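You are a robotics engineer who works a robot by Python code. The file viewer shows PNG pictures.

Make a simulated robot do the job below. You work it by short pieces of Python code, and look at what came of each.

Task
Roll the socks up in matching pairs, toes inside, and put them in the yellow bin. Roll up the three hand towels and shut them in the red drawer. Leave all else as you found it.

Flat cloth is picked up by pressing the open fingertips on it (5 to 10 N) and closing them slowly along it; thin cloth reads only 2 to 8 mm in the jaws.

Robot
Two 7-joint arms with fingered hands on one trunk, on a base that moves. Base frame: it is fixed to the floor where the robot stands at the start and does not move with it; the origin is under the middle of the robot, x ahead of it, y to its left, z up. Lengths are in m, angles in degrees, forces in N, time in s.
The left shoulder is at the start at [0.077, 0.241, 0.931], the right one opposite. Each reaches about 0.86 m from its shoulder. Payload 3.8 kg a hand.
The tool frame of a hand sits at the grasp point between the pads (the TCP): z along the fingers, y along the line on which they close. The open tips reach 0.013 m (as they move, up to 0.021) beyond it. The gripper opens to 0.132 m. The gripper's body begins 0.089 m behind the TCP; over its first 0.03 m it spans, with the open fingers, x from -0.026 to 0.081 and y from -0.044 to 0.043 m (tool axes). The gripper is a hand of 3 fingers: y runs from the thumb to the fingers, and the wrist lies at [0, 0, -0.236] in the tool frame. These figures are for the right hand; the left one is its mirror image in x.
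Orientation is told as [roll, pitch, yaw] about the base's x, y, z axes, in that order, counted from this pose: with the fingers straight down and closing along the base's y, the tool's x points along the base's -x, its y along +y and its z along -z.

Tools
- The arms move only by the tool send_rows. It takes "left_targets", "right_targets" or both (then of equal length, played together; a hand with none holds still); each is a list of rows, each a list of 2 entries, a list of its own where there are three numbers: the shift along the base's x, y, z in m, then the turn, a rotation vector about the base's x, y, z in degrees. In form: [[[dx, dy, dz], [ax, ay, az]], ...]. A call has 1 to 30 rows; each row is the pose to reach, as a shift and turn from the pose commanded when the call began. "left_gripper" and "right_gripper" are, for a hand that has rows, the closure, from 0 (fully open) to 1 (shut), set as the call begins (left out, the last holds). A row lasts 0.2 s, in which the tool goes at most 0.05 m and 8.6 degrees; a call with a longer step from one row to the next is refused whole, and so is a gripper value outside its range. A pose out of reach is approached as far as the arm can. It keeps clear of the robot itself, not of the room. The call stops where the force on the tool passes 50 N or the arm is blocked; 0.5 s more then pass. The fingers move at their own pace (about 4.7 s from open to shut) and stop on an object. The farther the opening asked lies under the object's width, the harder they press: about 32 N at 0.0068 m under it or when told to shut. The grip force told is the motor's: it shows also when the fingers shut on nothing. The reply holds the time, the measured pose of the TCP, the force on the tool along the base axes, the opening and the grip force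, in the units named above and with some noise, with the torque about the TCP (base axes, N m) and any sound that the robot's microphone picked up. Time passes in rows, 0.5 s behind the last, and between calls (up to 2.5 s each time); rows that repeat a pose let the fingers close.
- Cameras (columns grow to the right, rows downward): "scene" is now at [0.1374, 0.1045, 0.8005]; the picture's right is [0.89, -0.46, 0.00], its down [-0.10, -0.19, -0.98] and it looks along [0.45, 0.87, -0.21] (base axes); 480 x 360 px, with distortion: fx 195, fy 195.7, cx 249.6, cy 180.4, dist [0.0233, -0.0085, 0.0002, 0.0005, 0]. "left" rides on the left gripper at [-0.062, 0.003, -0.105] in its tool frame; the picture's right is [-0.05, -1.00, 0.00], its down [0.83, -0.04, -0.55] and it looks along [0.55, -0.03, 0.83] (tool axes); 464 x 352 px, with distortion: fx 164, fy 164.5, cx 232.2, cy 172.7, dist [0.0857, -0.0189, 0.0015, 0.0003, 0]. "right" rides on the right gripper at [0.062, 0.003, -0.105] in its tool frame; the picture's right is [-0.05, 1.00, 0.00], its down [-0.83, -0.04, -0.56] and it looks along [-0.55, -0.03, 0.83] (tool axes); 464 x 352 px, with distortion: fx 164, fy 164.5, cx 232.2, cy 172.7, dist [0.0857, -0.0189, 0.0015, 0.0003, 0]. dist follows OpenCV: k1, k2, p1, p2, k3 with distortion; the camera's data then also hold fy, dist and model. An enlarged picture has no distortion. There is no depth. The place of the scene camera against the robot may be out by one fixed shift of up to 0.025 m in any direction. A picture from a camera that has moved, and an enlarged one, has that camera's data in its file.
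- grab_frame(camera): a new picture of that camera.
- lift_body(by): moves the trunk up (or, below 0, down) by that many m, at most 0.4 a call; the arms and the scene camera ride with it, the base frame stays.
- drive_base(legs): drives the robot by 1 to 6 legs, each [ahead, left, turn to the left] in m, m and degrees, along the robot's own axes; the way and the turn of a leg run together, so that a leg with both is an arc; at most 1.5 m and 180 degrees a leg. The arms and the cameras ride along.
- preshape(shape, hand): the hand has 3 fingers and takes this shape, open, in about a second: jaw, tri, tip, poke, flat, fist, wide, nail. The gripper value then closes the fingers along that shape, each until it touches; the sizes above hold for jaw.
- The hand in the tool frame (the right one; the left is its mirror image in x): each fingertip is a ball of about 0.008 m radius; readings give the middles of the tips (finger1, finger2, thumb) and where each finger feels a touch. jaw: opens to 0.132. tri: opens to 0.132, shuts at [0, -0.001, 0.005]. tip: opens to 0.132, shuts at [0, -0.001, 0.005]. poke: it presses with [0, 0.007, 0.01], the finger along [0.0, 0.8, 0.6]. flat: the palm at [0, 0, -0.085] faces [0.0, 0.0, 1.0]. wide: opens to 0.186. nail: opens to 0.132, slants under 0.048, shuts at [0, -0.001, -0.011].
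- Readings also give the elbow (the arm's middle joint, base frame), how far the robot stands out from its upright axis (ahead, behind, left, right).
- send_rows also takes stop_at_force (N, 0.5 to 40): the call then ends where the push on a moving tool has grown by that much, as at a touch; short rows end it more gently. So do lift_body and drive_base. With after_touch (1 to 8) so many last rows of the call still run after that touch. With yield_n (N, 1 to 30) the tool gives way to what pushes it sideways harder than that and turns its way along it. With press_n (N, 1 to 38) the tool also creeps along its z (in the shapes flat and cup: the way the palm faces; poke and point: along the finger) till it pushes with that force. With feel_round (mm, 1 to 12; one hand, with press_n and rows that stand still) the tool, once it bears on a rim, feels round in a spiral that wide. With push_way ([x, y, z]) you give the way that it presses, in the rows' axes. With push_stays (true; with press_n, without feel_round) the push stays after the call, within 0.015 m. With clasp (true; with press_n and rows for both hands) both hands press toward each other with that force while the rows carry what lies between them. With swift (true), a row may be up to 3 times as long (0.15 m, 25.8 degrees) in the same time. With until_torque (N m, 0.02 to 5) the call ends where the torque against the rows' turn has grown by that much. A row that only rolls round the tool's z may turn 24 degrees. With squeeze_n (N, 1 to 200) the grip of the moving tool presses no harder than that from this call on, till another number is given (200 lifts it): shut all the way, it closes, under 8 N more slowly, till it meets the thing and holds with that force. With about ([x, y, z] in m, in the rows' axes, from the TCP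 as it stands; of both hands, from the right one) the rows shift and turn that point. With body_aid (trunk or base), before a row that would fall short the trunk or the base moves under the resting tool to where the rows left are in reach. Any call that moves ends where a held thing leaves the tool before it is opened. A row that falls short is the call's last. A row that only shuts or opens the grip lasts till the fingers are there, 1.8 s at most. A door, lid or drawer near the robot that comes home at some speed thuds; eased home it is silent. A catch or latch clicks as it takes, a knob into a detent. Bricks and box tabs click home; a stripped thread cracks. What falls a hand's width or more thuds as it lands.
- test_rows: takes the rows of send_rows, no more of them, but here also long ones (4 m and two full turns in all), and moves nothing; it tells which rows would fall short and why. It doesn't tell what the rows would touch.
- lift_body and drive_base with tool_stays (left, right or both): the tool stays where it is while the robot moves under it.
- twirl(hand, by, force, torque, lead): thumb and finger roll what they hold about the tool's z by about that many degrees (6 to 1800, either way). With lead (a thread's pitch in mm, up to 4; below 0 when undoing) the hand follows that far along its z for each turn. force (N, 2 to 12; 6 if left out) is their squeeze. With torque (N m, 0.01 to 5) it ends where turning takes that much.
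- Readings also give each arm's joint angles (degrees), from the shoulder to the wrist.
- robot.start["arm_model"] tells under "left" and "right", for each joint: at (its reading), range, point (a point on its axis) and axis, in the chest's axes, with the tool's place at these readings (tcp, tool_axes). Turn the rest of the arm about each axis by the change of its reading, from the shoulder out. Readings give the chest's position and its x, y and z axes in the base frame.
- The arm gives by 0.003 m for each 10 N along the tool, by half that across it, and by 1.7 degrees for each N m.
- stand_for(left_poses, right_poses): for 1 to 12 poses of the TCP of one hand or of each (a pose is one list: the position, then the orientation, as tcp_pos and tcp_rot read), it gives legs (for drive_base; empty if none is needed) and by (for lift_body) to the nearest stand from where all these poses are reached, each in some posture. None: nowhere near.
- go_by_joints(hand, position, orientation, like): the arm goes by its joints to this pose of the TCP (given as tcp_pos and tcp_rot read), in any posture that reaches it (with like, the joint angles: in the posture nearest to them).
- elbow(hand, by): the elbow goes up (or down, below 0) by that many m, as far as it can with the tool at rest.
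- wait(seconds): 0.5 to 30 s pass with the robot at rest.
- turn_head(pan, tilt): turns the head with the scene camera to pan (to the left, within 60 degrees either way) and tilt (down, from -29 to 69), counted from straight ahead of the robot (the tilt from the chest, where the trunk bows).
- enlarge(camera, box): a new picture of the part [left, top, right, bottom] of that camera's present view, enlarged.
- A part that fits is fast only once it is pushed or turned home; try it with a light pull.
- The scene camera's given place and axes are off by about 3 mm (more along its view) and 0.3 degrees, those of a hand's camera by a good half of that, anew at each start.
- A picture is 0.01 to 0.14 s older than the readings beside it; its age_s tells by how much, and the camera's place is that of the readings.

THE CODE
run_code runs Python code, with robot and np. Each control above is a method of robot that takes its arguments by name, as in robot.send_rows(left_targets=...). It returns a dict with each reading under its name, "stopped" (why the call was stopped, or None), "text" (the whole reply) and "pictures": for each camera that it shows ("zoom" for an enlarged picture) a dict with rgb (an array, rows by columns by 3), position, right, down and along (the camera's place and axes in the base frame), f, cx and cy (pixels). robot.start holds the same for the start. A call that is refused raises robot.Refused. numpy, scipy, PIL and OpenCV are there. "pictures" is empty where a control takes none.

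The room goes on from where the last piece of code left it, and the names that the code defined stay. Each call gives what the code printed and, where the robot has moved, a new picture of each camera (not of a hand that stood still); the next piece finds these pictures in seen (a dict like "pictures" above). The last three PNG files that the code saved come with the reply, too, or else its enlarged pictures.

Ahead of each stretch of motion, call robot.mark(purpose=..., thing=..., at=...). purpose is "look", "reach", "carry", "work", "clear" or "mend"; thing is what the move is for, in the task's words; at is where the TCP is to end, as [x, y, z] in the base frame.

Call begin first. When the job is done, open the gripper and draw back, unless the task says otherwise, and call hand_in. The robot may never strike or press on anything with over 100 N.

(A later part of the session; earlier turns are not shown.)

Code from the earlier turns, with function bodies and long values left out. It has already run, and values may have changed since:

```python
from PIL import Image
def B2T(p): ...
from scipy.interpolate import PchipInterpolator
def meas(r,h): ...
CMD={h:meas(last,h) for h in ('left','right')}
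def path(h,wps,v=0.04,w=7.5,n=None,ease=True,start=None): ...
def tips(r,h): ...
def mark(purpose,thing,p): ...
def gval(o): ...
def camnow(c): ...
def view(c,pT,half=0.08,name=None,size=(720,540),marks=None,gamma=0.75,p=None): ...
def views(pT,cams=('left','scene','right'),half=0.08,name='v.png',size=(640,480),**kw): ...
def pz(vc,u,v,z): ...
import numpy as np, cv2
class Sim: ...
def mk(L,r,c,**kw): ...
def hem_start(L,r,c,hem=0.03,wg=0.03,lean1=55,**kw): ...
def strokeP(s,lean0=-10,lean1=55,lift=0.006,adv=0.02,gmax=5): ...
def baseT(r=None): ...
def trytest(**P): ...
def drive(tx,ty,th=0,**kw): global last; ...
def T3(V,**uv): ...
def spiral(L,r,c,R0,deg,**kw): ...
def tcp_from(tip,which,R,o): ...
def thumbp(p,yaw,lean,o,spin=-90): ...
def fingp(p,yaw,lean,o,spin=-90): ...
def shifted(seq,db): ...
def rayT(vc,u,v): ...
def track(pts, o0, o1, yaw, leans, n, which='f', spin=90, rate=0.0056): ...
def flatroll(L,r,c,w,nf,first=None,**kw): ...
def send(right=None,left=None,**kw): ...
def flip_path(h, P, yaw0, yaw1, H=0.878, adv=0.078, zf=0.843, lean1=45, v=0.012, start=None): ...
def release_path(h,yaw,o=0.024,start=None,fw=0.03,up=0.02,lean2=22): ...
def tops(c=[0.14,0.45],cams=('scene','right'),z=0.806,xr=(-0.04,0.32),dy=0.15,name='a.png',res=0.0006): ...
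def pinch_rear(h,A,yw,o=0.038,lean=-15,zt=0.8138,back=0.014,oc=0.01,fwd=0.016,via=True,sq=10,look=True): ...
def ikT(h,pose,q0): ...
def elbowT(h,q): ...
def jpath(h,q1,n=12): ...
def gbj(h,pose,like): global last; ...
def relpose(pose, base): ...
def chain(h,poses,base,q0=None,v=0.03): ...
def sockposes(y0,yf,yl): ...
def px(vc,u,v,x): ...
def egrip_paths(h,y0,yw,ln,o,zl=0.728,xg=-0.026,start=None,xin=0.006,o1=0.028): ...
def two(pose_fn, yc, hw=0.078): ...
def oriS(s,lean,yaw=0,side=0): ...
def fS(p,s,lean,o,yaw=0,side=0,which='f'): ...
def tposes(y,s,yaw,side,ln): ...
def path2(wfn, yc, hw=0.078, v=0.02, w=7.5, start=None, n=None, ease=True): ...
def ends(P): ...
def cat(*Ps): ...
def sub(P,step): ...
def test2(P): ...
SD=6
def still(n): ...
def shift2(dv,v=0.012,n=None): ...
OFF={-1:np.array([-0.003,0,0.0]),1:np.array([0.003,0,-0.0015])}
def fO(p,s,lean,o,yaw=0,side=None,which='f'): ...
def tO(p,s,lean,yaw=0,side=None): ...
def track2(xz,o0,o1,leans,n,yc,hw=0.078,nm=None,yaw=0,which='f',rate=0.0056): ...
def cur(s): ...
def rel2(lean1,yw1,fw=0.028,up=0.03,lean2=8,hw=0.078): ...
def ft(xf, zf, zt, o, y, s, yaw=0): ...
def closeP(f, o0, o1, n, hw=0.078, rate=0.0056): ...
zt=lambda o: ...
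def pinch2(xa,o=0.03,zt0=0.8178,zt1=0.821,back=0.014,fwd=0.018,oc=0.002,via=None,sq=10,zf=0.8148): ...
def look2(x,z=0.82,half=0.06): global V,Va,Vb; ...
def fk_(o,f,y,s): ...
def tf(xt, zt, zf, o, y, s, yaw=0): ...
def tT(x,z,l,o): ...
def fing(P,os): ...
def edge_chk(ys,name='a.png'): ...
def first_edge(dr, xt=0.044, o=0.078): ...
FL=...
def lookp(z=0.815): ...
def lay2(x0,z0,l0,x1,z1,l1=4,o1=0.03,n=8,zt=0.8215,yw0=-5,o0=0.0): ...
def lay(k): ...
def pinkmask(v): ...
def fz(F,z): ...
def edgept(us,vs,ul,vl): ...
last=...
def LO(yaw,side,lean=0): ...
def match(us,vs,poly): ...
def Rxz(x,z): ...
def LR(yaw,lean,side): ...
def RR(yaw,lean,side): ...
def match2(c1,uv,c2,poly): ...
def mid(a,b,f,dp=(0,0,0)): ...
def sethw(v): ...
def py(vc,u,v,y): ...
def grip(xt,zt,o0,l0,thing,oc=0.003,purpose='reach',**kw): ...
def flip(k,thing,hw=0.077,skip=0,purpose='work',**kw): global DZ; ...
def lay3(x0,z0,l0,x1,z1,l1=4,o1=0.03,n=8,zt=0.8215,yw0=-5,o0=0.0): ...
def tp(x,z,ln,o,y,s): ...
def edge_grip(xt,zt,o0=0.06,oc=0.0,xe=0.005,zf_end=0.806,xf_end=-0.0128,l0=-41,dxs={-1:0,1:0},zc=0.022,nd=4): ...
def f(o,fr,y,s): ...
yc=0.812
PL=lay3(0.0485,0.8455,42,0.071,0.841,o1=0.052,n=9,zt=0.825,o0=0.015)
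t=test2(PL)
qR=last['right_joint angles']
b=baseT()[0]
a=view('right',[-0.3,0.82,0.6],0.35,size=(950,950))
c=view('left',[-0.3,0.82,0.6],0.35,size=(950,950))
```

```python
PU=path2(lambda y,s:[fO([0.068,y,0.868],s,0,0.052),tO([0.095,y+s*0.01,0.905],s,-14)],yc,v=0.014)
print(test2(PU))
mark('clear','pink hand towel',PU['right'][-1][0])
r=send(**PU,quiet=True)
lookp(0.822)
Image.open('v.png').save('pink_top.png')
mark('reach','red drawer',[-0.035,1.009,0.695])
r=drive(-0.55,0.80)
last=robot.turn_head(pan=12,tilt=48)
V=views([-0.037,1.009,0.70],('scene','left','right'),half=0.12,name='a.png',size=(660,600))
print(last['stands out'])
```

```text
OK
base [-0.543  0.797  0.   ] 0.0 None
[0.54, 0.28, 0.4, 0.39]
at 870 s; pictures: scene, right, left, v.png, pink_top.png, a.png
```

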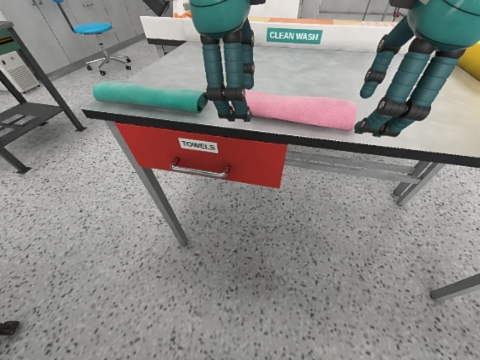

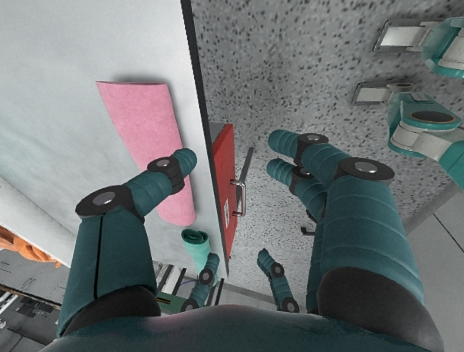

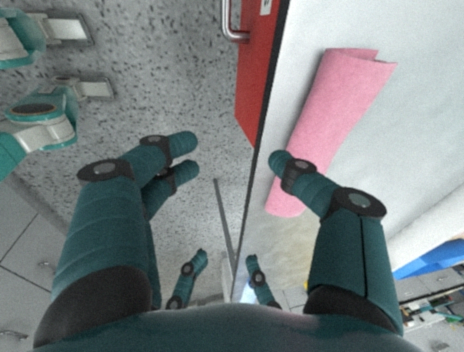

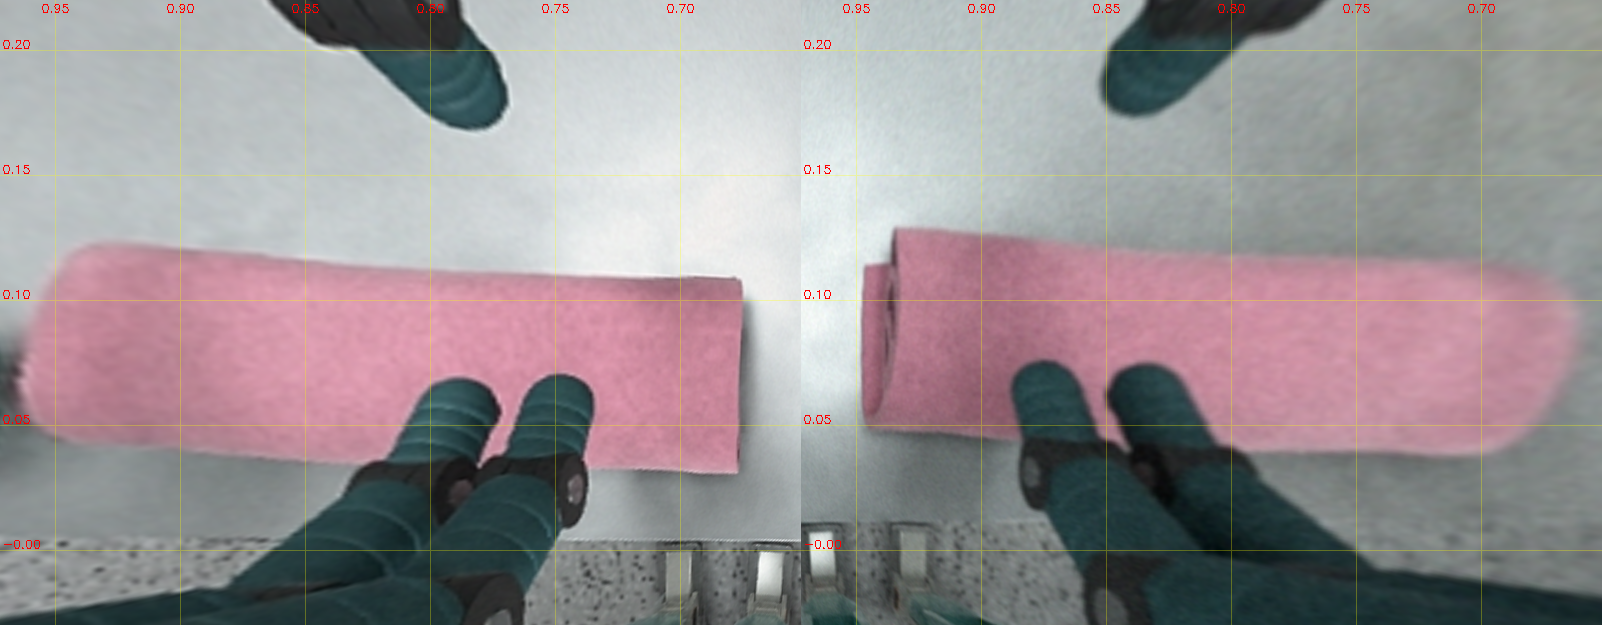

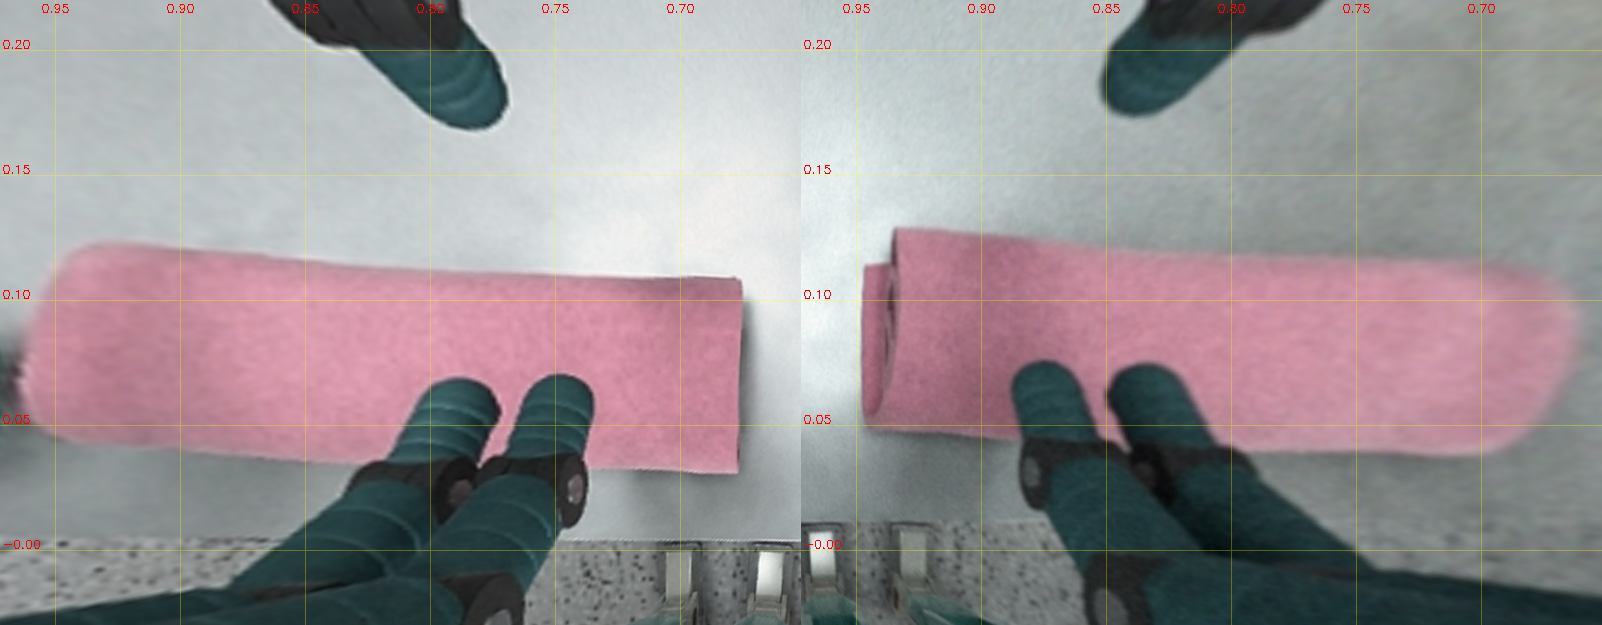

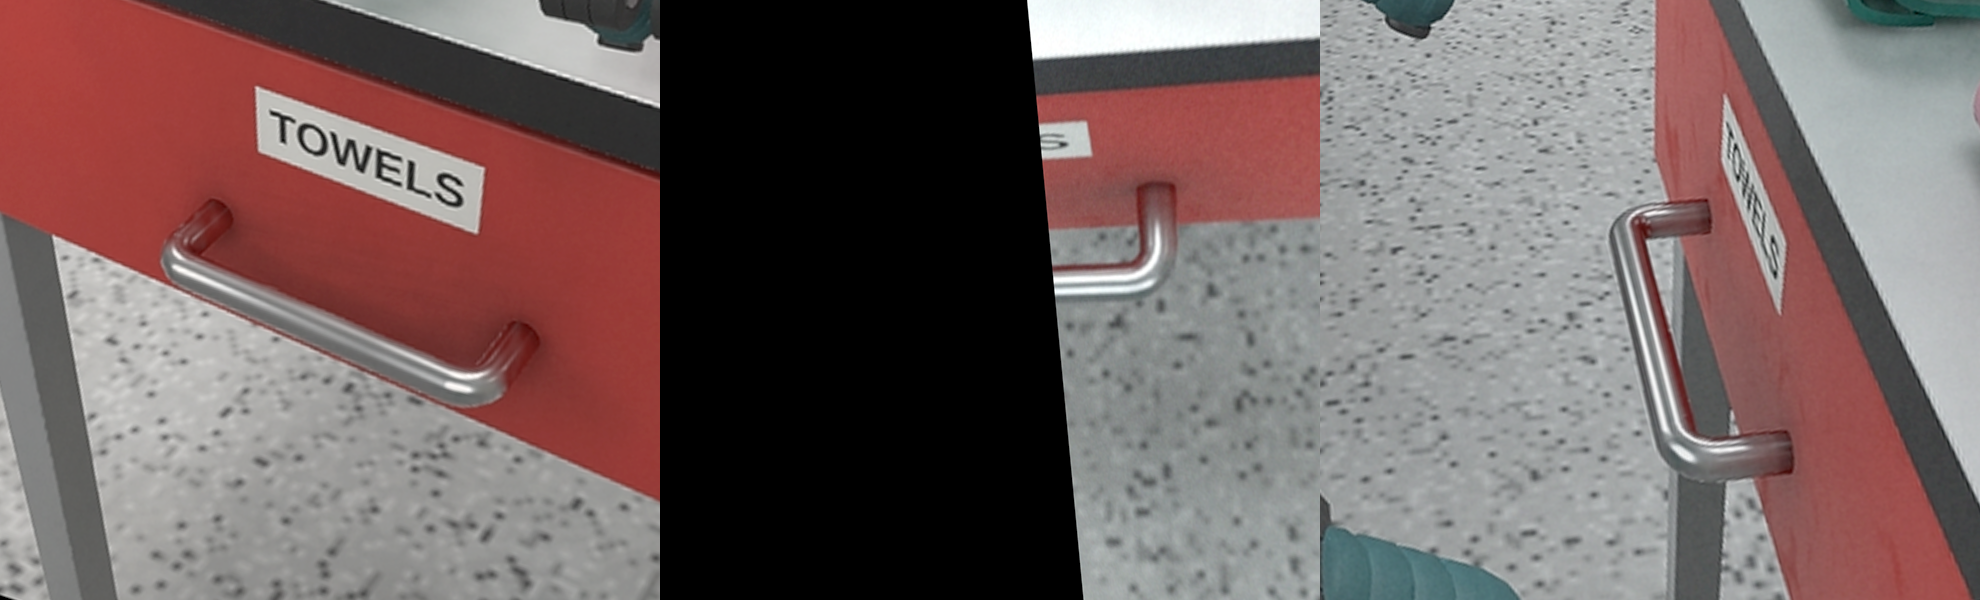

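```python
print('post base R',T3(V,scene=(522,338),left=(1157,190),right=(1787,452)))
print('corner R',T3(V,scene=(480,385),left=(1152,275),right=(1685,455)))
print('corner L',T3(V,scene=(178,258),right=(1628,225)))
print('post base L',T3(V,scene=(217,212),right=(1707,217)))
for uv in [(1060,282),(1100,281)]: print('left cam bar',pz(V['left'],uv[0]-660,uv[1],0.691))
print('left cam edge',pz(V['left'],1200-660,47,0.8005))
bar=np.array([-0.0345,1.009,0.69])
for ln in (-35,-45,-55):
    Rh=oriS(1,ln,0,0);G=(bar+Rh[:,2]*0.002,Rh)
    PA=path('left',[(bar-Rh[:,2]*0.075+[-0.01,-0.01,0.02],Rh),(bar-Rh[:,2]*0.04,Rh),G],v=0.045)
    PP=path('left',[(G[0]+[-0.27,0,0],Rh)],v=0.03,start=G)
    print(ln,len(PA),trytest(left=PA+PP))
```

```text
post base R (array([0.0041, 0.9482, 0.6777]), [0.0011, 0.0041, 0.0039])
corner R (array([-0.0301,  0.9501,  0.6806]), [0.001, 0.0042, 0.005])
corner L (array([-0.0339,  1.0814,  0.6838]), [0.0008, 0.0008])
post base L (array([8.0000e-04, 1.0877e+00, 6.8020e-01]), [0.0013, 0.0013])
left cam bar [-0.0294  0.9843  0.691 ]
left cam bar [-0.0296  0.9696  0.691 ]
left cam edge [0.0048 0.9387 0.8005]
-35 8 OK
-45 8 OK
-55 9 OK
at 870 s; pictures: scene
```

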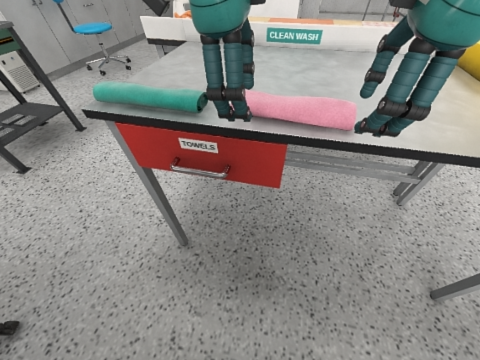

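```python
bar=np.array([-0.031,1.015,0.684]);Rh=oriS(1,-45,0,0);oH=0.034
PA=path('left',[([-0.085,0.975,0.80],oriS(1,-33,0,2)),(bar-Rh[:,2]*0.07+[-0.003,-0.003,0.003],Rh),(bar-Rh[:,2]*0.04,Rh)],v=0.03)
t=trytest(left=PA);print(t,len(PA))
if t=='OK':
    mark('reach','red drawer',bar)
    r=send(left=PA,lg=gval(oH));print(tips(r,'left').round(4))
    V=views([-0.04,1.015,0.695],('scene','left','right'),half=0.085,name='a.png',size=(660,660))
```

```text
OK 10
left T [-0.0601  1.0152  0.7126] z-axis [ 0.71 -0.   -0.71] F [ 0.3  0.1 -0.5] open 0.0354 grip 0.1 q [77.5, 47.2, -121.8, 103.9, 0.6, -57.7, -48.9] tipz [0.6916 0.6918 0.729 ]
    time: 872.0 | left joints allow a turn about the tool's z of: [150.0, -340.0] | stops so far: 1, the hardest at 74 N
[[-0.0738  1.028   0.6916]
 [-0.0743  1.0031  0.6918]
 [-0.0392  1.0151  0.729 ]]
at 872 s; pictures: scene, left, a.png
```

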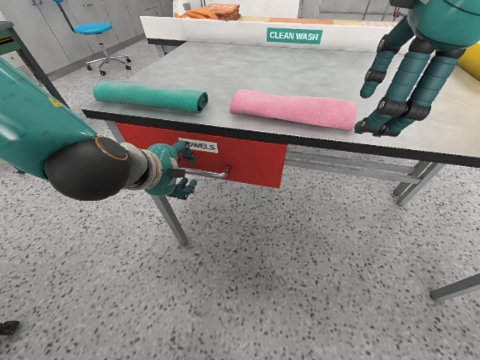

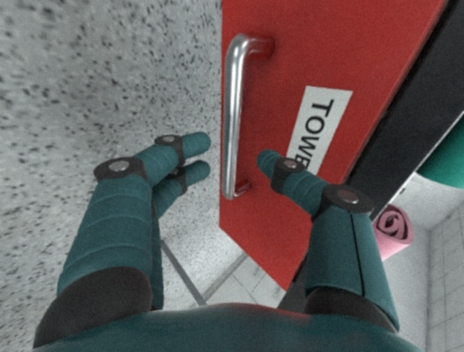

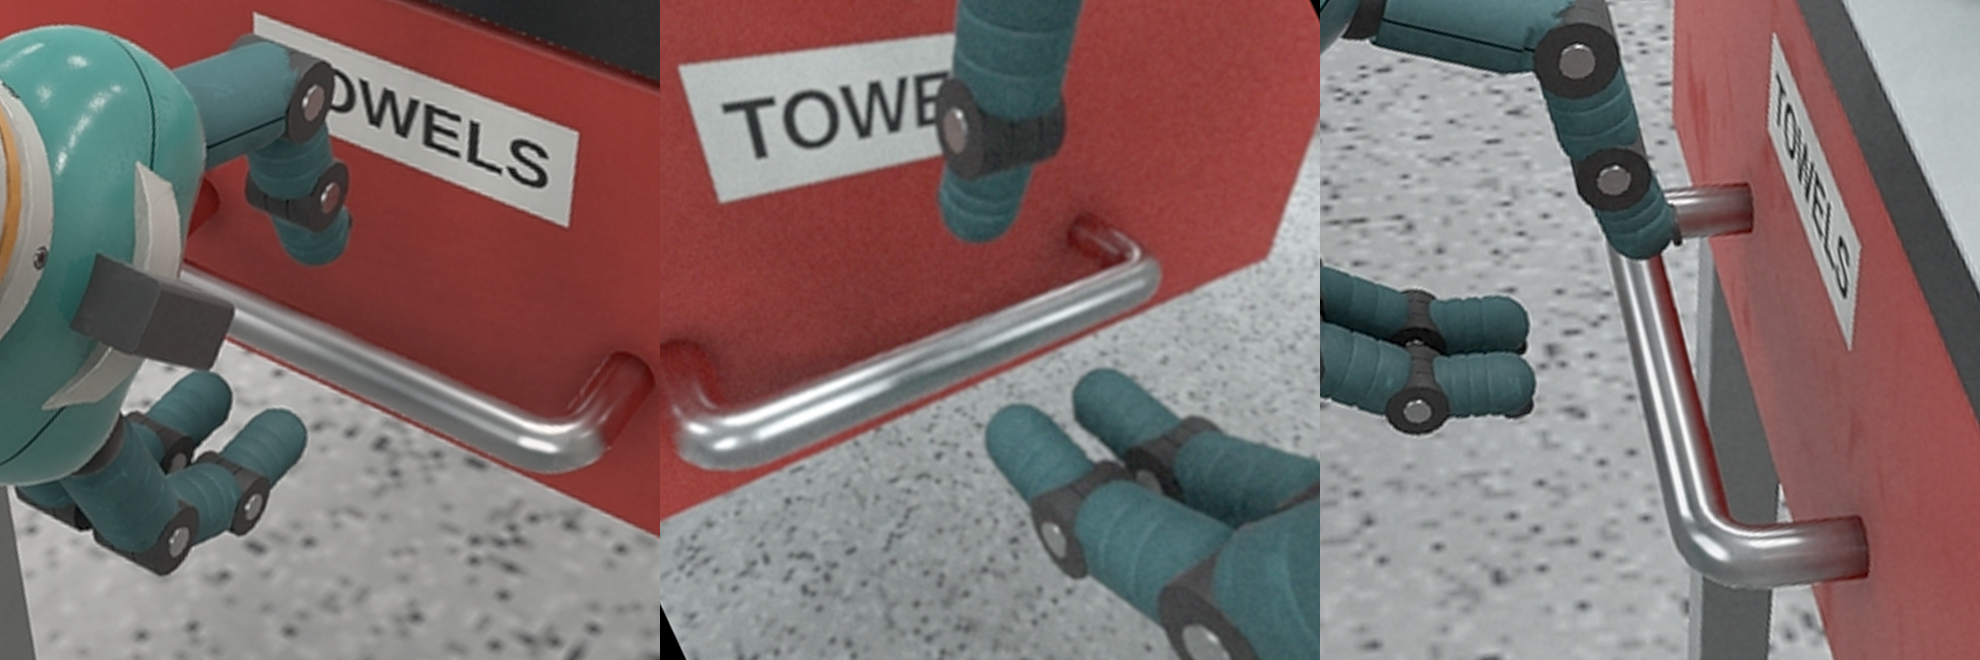

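```python
print('thumb',T3(V,scene=(316,232),left=(975,208),right=(1638,225)),tips(last,'left')[2].round(4))
print('finger R',T3(V,scene=(272,440),left=(1105,400),right=(1502,382)),tips(last,'left')[1].round(4))
print('corner R',T3(V,scene=(572,440),left=(1140,275),right=(1708,550)))
print('post R',T3(V,scene=(630,378),left=(1090,230),right=(1862,548)))
# bar axis seen by the left camera: plane through the camera; the right camera gives a second plane
def plane(vc,p,q,off):
    o=B2T(vc['position']);a=np.r_[pz(vc,p[0]-off,p[1],0.6)[:2],0.6]-o;b=np.r_[pz(vc,q[0]-off,q[1],0.6)[:2],0.6]-o;n=np.cross(a,b);return n/np.linalg.norm(n),o
pl=[plane(V['left'],(780,420),(1100,288),660),plane(V['right'],(1640,290),(1690,500),1320),plane(V['scene'],(260,322),(520,435),0)]
for ij in ((0,1),(0,2),(1,2)):
    Am=np.array([[pl[i][0][0],pl[i][0][2]] for i in ij]);bm=np.array([pl[i][0]@pl[i][1]-pl[i][0][1]*1.015 for i in ij]);print(ij,np.linalg.solve(Am,bm).round(4))
```

```text
thumb (array([-0.0415,  1.0179,  0.7283]), [0.0006, 0.0026, 0.0021]) [-0.0392  1.0151  0.729 ]
finger R (array([-0.0773,  1.0061,  0.6923]), [0.0013, 0.0034, 0.0027]) [-0.0743  1.0031  0.6918]
corner R (array([-0.0329,  0.9487,  0.6833]), [0.0019, 0.0028, 0.0044])
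post R (array([-4.000e-04,  9.450e-01,  6.827e-01]), [0.0023, 0.0024, 0.0025])
(0, 1) [-0.0399  0.6938]
(0, 2) [-0.0821  0.7342]
(1, 2) [-0.0383  0.6852]
at 872 s; pictures: none, as the robot has not moved
```

```python
yb=1.015
P1=path('left',[tcp_from([-0.0215,yb,0.7095],'t',Rh,oH)],v=0.012,n=3)
K=np.array([[0,-0.0215,0.7095],[2,-0.0175,0.70],[4,-0.016,0.691],[6,-0.0162,0.687]]);ipK=PchipInterpolator(K[:,0],K[:,1:])
P2=[tcp_from([ipK(i)[0],yb,ipK(i)[1]],'t',Rh,max(0.005,oH-0.0056*i)) for i in range(1,7)]
fing(P2,[max(0.005,oH-0.0056*i) for i in range(1,7)])
r=send(left=P1,quiet=True)
r=send(left=P2,lg=gval(0.003),squeeze_n=15);print(tips(r,'left').round(4))
V=views([-0.03,1.015,0.69],('scene','left','right'),half=0.06,name='a.png',size=(660,600))
```

```text
[-0.05   1.015  0.672] [-0.019  1.015  0.705]
[-0.045  1.015  0.672] [-0.017  1.015  0.7  ]
[-0.04   1.015  0.671] [-0.016  1.015  0.695]
[-0.035  1.015  0.67 ] [-0.016  1.015  0.691]
[-0.031  1.015  0.672] [-0.016  1.015  0.689]
[-0.031  1.015  0.671] [-0.016  1.015  0.687]
left T [-0.0264  1.0151  0.6812] z-axis [ 0.71 -0.   -0.71] F [ 2.1 -0.3 -0.6] open 0.0129 grip 14.7 q [75.4, 42.1, -121.8, 91.7, 0.9, -50.7, -47.8] tipz [0.6696 0.6685 0.6874]
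    time: 874.8 | left_touch: [[-0.0104, 0.0094, 0.0005], [0.0125, 0.0089, 0.0011], [0.0, -0.0042, -0.0003]] | left joints allow a turn about the tool's z of: [150.0, -330.0] | stops so far: 1, the hardest at 74 N
[[-0.0325  1.027   0.6696]
 [-0.0335  1.0037  0.6685]
 [-0.0184  1.0143  0.6874]]
at 875 s; pictures: scene, left, a.png
```

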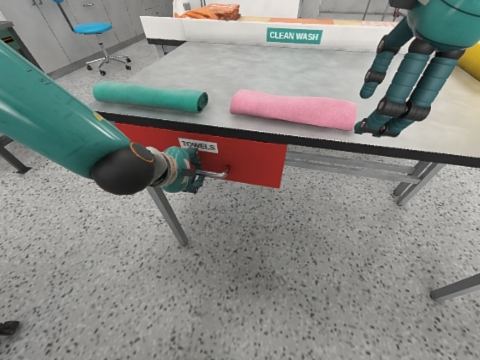

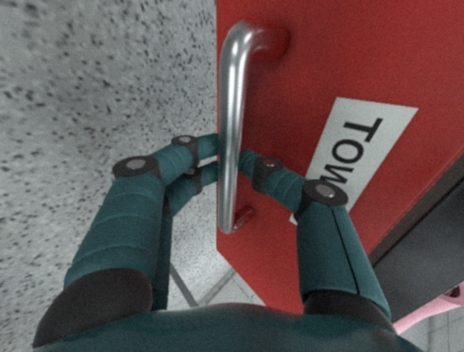

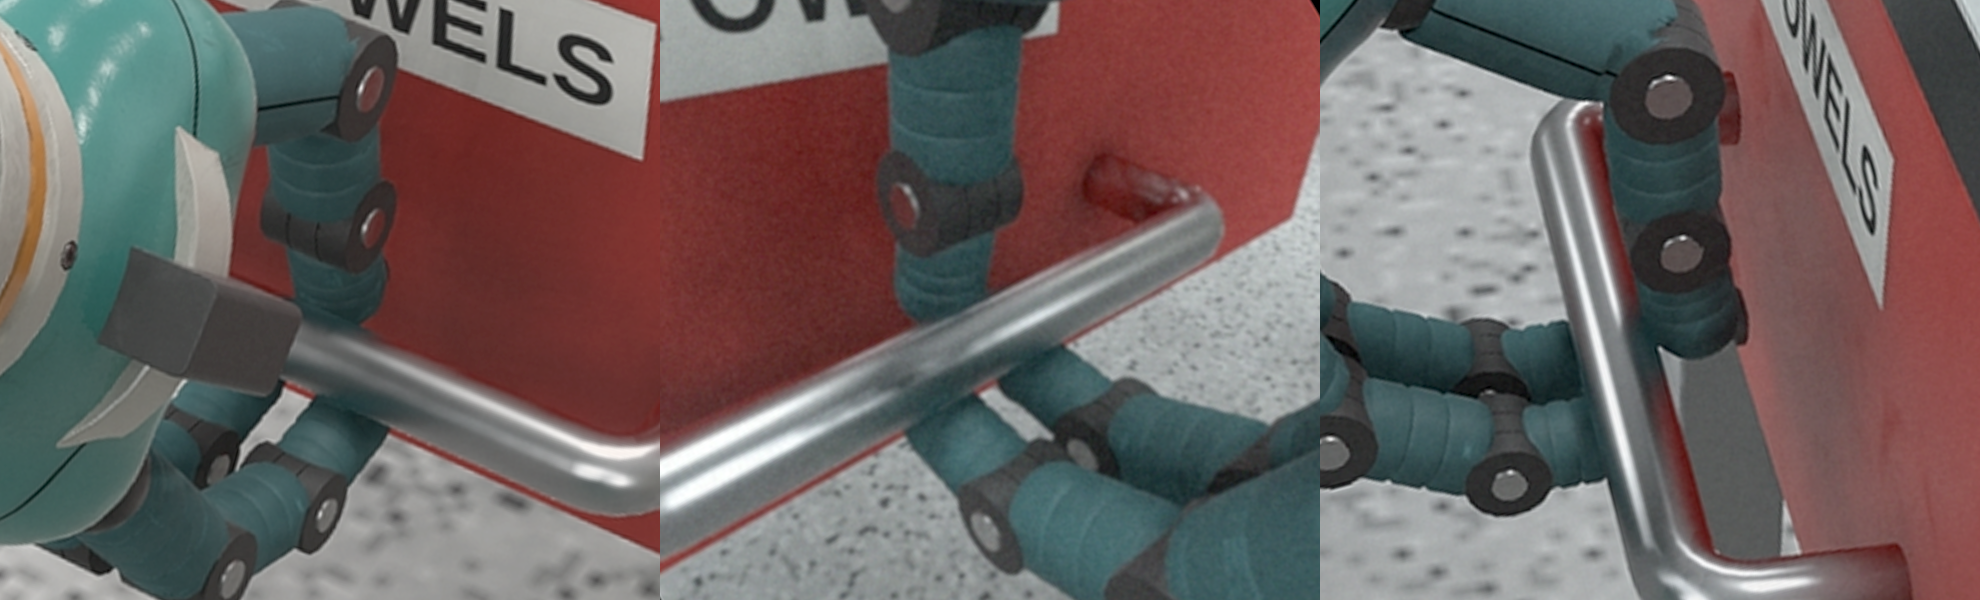

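```python
G0=(CMD['left'][0].copy(),CMD['left'][1].copy())
mark('work','red drawer',G0[0]+[-0.25,0,0])
r=send(left=path('left',[(G0[0]+[-0.025,0,0],G0[1])],n=5,ease=False),stop_at_force=22)
print(r['stopped'])
if r['stopped'] is None and np.linalg.norm(r['left_ft_force'])<12:
    r=send(left=path('left',[(G0[0]+[-0.17,0,0],G0[1])],v=0.016),yield_n=10);print(r['stopped'])
V=views([-0.08,1.01,0.70],('scene','right'),half=0.25,name='a.png',size=(950,800))
```

```text
left T [-0.0499  1.015   0.6811] z-axis [ 0.71 -0.   -0.7 ] F [ 4.3 -0.7 -0.8] open 0.009 grip 15.1 q [74.2, 43.4, -121.9, 96.1, -1.2, -54.6, -47.1] tipz [0.6693 0.6699 0.6862]
    time: 876.3 | left_touch: [[-0.0112, 0.0081, 0.0009], [0.0118, 0.0081, 0.0021], [-0.0005, -0.0046, 0.0003]] | left joints allow a turn about the tool's z of: [150.0, -330.0] | stops so far: 1, the hardest at 74 N
None
left T [-0.1949  1.0148  0.6807] z-axis [ 0.71 -0.   -0.7 ] F [ 4.7 -0.9 -0.9] open 0.0087 grip 15.0 q [64.2, 46.7, -124.6, 116.5, -13.2, -77.5, -45.1] tipz [0.6689 0.6695 0.6858]
    time: 879.0 | left_touch: [[-0.0108, 0.0081, 0.0009], [0.0119, 0.0082, 0.0015], [0.0, -0.0041, -0.0009]] | left joints allow a turn about the tool's z of: [150.0, -350.0] | stops so far: 1, the hardest at 74 N
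None
at 879 s; pictures: scene, left, a.png
```

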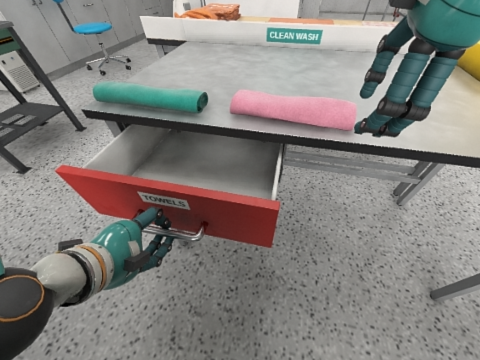

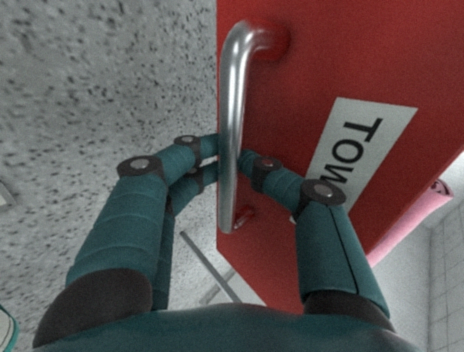

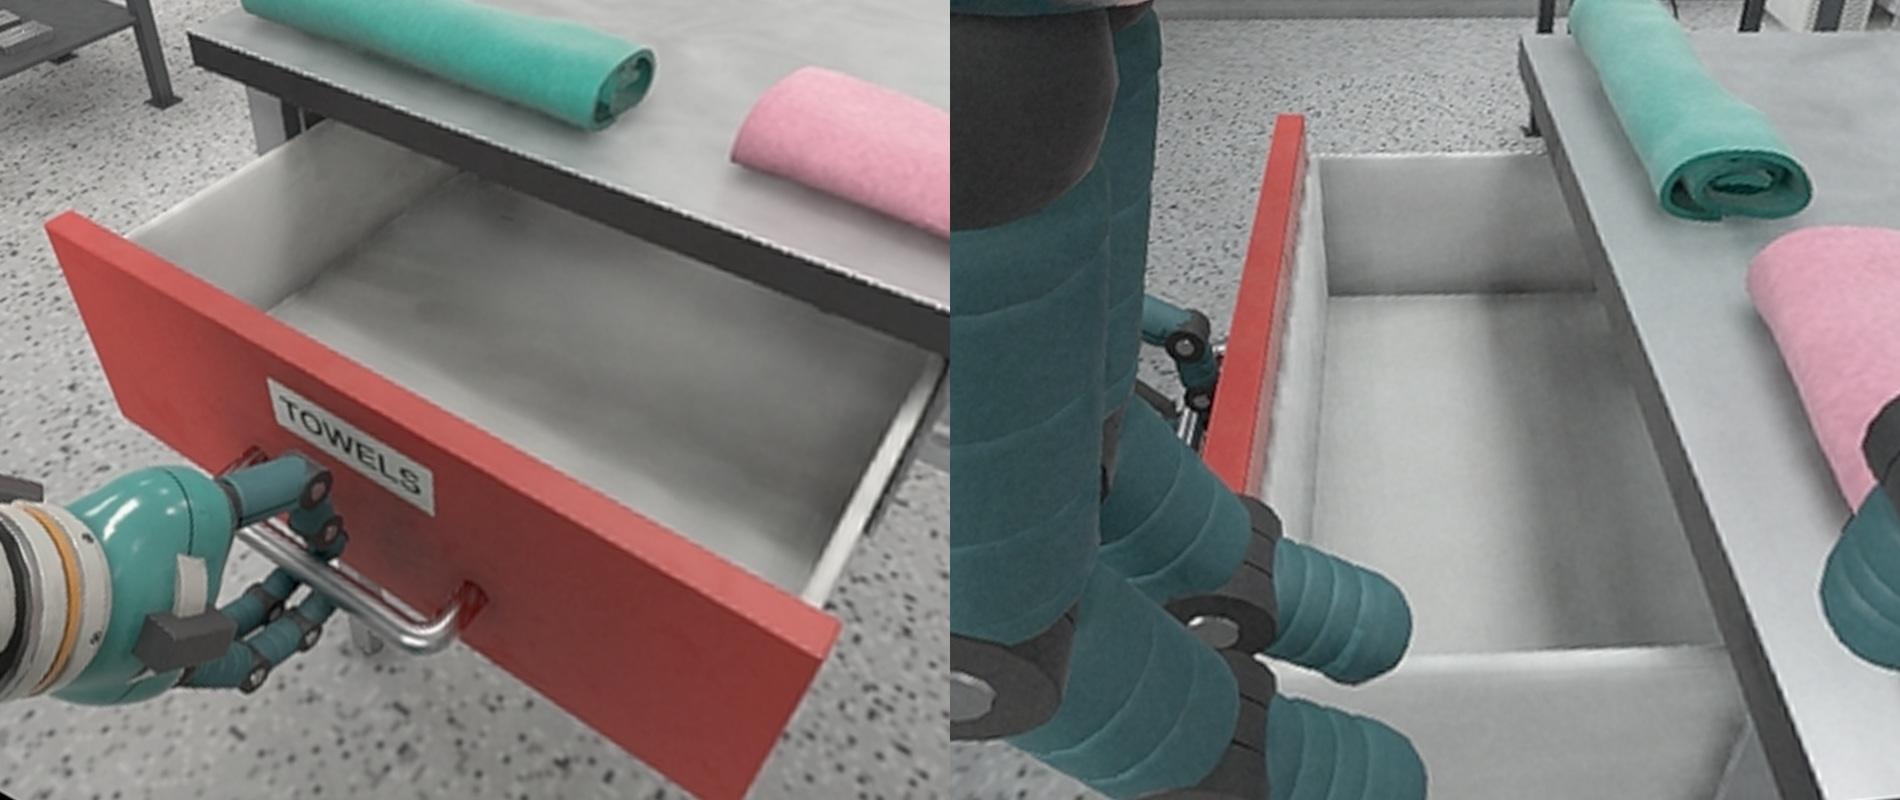

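```python
print(OFF, SD)
V=views([-0.09,1.015,0.70],('scene','right','left'),half=0.26,name='v.png',size=(660,560))
Image.fromarray(robot.grab_frame(camera='scene')['pictures']['scene']['rgb']).resize((960,720),Image.BICUBIC).save('s.png')
```

```text
{-1: array([-0.004,  0.   ,  0.   ]), 1: array([ 0.0025,  0.    , -0.0015])} 6
at 879 s; pictures: v.png, s.png
```

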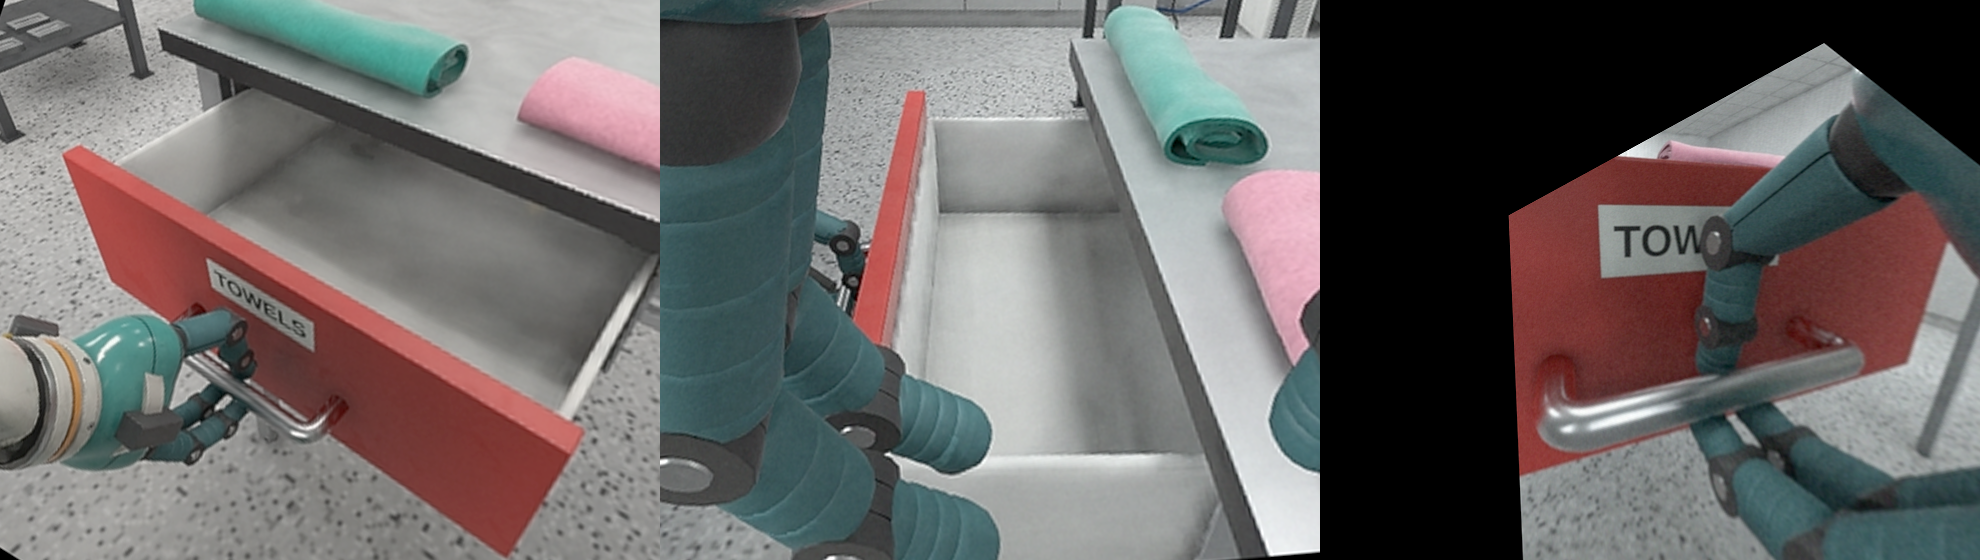

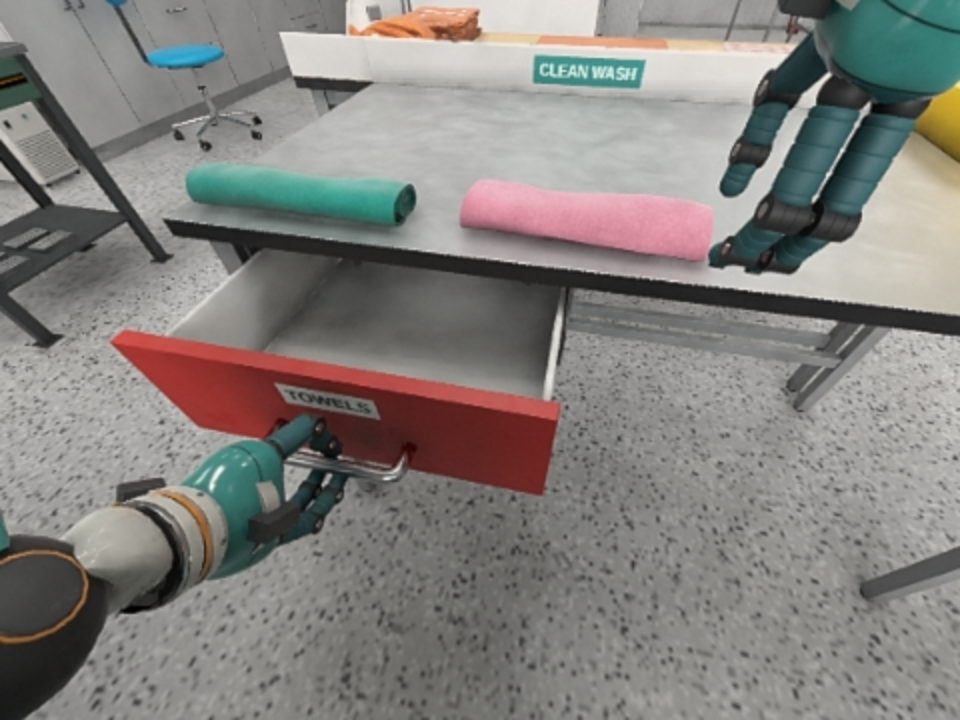

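```python
def yz(a,b):
    # a=(cam,u,v) points on the same x-parallel line
    R_=[]
    for c,u,v in (a,b):
        off=list(V).index(c)*V[c]['img'].shape[1]
        p=np.r_[pz(V[c],u-off,v,0.8)[:2],0.8];q=np.r_[pz(V[c],u-off,v,0.6)[:2],0.6];R_.append((p[1:],(q-p)[1:]))
    t=np.linalg.solve(np.c_[R_[0][1],-R_[1][1]],R_[1][0]-R_[0][0]);return (R_[0][0]+t[0]*R_[0][1]).round(4)
print('left wall top',yz(('scene',185,127),('right',1000,119)))
print('left wall foot',yz(('scene',270,165),('right',1000,212)))
print('right wall top',yz(('scene',608,320),('right',1100,456)))
print('front top corner',T3(V,scene=(80,146),right=(925,92)),T3(V,scene=(64,152),right=(906,92)))
for z in (0.64,0.65,0.66): print(z,pz(V['right'],938-660,212,z),pz(V['right'],1120-660,212,z))
print(pz(V['right'],935-660,119,0.755))
print([B2T(V[c]['position']) for c in V])
```

```text
left wall top [1.2016 0.7528]
left wall foot [1.2315 0.6283]
right wall top [0.827 0.731]
front top corner (array([-0.1495,  1.2211,  0.7719]), [0.001, 0.001]) (array([-0.1666,  1.2149,  0.7759]), [0.0005, 0.0005])
0.64 [-0.143   1.2141  0.64  ] [0.0576 1.2097 0.64  ]
0.65 [-0.1417  1.1979  0.65  ] [0.0532 1.1937 0.65  ]
0.66 [-0.1405  1.1818  0.66  ] [0.0489 1.1776 0.66  ]
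[-0.1391  1.1979  0.755 ]
[array([-0.34119992,  0.8183547 ,  1.0285    ]), array([-0.09827861,  0.6353583 ,  0.998     ]), array([-0.27129227,  1.07719894,  0.7536    ])]
at 879 s; pictures: none, as the robot has not moved
```

```python
p=camnow('scene')
for u in (60,250,440): print(u,pz(p,u,358,0.0),pz(p,u,358,0.3),pz(p,u,358,0.7))
print(pz(V['right'],1100-660,456,0.755))
ims=[np.array(Image.fromarray(camnow(c)['rgb']).resize((928,704),Image.BICUBIC)) for c in ('left','right')]
Image.fromarray(np.hstack(ims)).save('a.png')
print(robot.start['text'])
for dx in (-0.10,-0.13,-0.16,-0.19):
    print(dx,trytest(left=path('left',[(CMD['left'][0]+[dx,0,0],None)],v=0.02)))
```

```text
60 [-0.4912  1.5385  0.    ] [-0.4474  1.3285  0.3   ] [-0.3891  1.0484  0.7   ]
250 [-0.3372  0.818   0.    ] [-0.3384  0.8181  0.3   ] [-0.3399  0.8182  0.7   ]
440 [-0.1817  0.0993  0.    ] [-0.2282  0.3091  0.3   ] [-0.2902  0.5887  0.7   ]
[-0.0427  0.8098  0.755 ]
time: 0.0
left_tcp_pos: [0.2944, 0.4158, 0.8109]
left_tcp_rot: [0.1, -0.1, 0.3]
left_ft_force: [0.0, 0.0, 0.0]
left_torque: [0.0, 0.0, 0.0]
left_opening: 0.1318
left_grip_force: 0.2
left_shape: jaw
left_fingertips: [[-0.0129, 0.0735, 0.0048], [0.0116, 0.0739, 0.0057], [-0.0002, -0.0754, 0.0042]]
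left_joint angles: [-46.0, 84.0, 99.5, 133.2, -68.6, 97.2, -56.1]
left_elbow: [0.0338, 0.555, 0.9989]
right_tcp_pos: [0.4368, 0.0037, 0.8488]
right_tcp_rot: [0.2, -0.3, 0.0]
right_ft_force: [0.0, 0.0, 0.0]
right_torque: [0.0, 0.0, 0.0]
right_opening: 0.1318
right_grip_force: 0.0
right_shape: jaw
right_fingertips: [[0.0117, 0.0741, 0.0053], [-0.0122, 0.0743, 0.0045], [0.0, -0.0754, 0.0033]]
right_joint angles: [141.1, 46.9, -72.1, 105.4, 110.2, -96.2, 1.7]
right_elbow: [0.417, -0.2921, 1.0421]
trunk travel left (down, up): [-0.223, 0.259]
robot x, y, heading: [0.0025, 0.0017, -0.1]
stands out: [0.5, 0.3, 0.63, 0.35]
chest position: [0.0695, 0.0001, 0.9296]
chest axes: [[0.8003, 0.0, -0.5996], [0.0, 1.0, 0.0], [0.5996, 0.0, 0.8003]]
head pan, tilt: [62.6, 12.3]
-0.1 OK
-0.13 OK
-0.16 OK
-0.19 OK
at 879 s; pictures: scene, a.png
```

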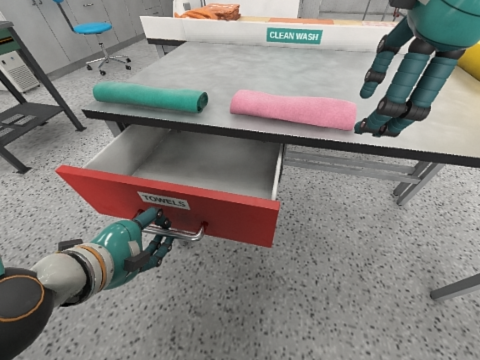

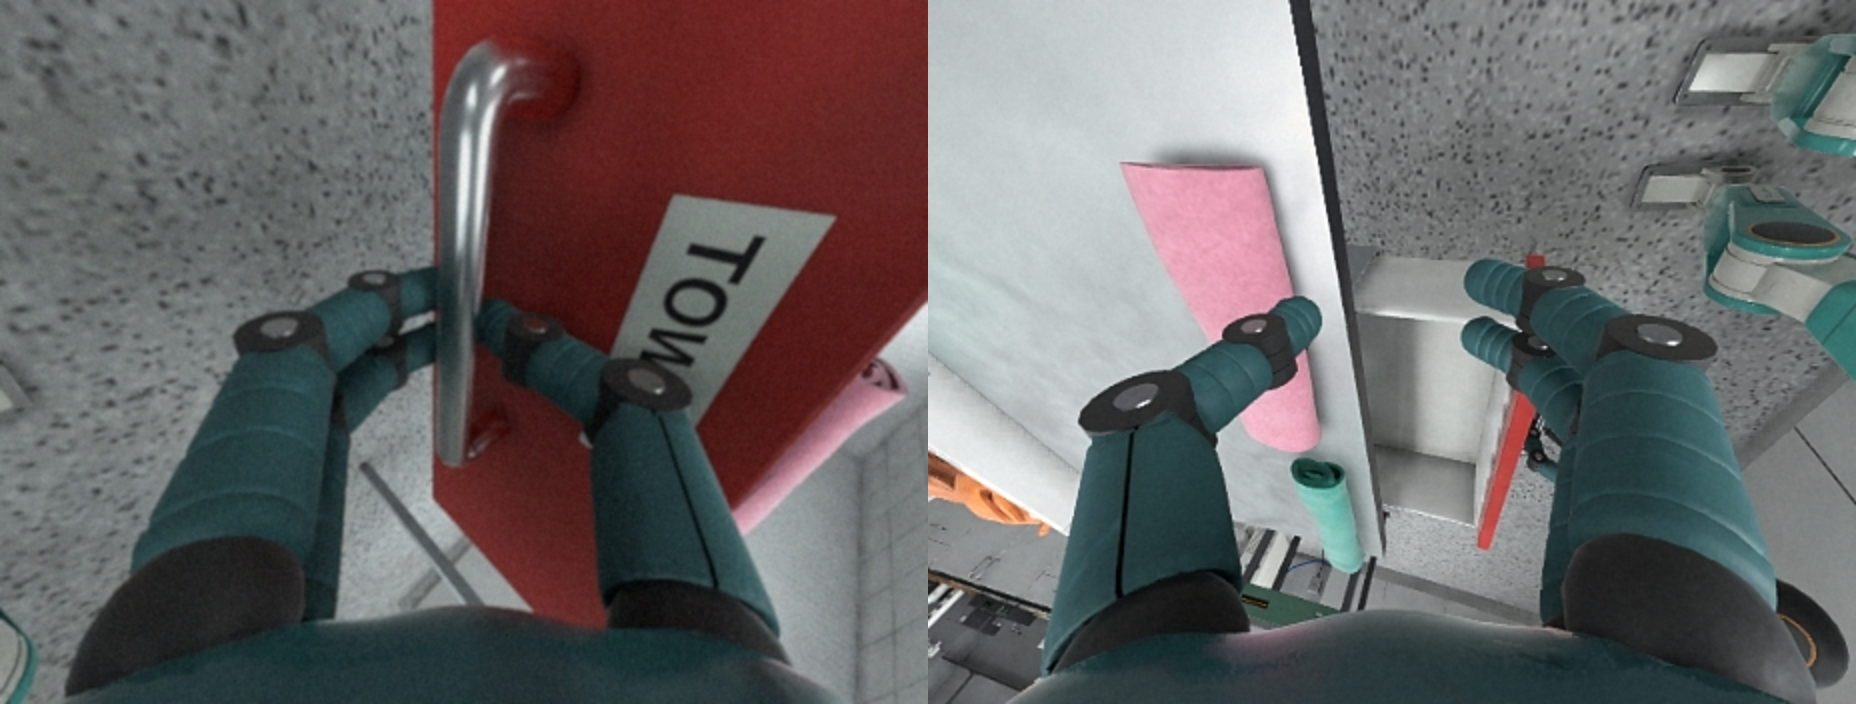

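```python
p=camnow('right')
print('toes',pz(p,(1678-928)/2,100/2,0.02),pz(p,(1635-928)/2,190/2,0.02))
for y in (0.88,0.91,0.94): print('left knee',py(p,(1706-928)/2,280/2,y),'thigh',py(p,(1800-928)/2,320/2,y),py(p,(1850-928)/2,372/2,y))
for y in (0.66,0.69): print('right knee',py(p,(1775-928)/2,105/2,y))
```

```text
toes [-0.4526  0.741   0.02  ] [-0.4439  0.9081  0.02  ]
left knee [-0.388   0.88    0.5154] thigh [-0.4388  0.88    0.5967] [-0.432   0.88    0.6785]
left knee [-0.4235  0.91    0.4562] thigh [-0.4805  0.91    0.5475] [-0.4729  0.91    0.6393]
left knee [-0.459  0.94   0.397] thigh [-0.5222  0.94    0.4984] [-0.5138  0.94    0.6001]
right knee [-0.2016  0.66    0.8032]
right knee [-0.328   0.69    0.5651]
at 879 s; pictures: none, as the robot has not moved
```

```python
P=path('left',[(CMD['left'][0]+[-0.14,0,0],None)],v=0.01)
mark('work','red drawer',P[-1][0])
r=send(left=P,stop_at_force=8)
print(meas(r,'left')[0]-G0[0] if isinstance(G0,tuple) else meas(r,'left')[0]-G0)
V=views([-0.15,1.015,0.70],('scene','right'),half=0.30,name='v.png',size=(900,700))
```

```text
left T [-0.3344  1.0145  0.6808] z-axis [ 0.71 -0.   -0.7 ] F [ 3.7 -1.6 -2.4] open 0.0085 grip 14.9 q [42.9, 48.0, -122.5, 125.7, -31.1, -93.9, -52.7] tipz [0.6682 0.6696 0.6847]
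    time: 885.0 | left_touch: [[-0.0111, 0.0074, 0.0009], [0.0117, 0.0078, 0.0014], [-0.0002, -0.004, 0.0001]] | left joints allow a turn about the tool's z of: [140.0, -360.0] | stops so far: 1, the hardest at 74 N
[-0.30757769 -0.00051634 -0.00125025]
at 885 s; pictures: scene, left, v.png
```

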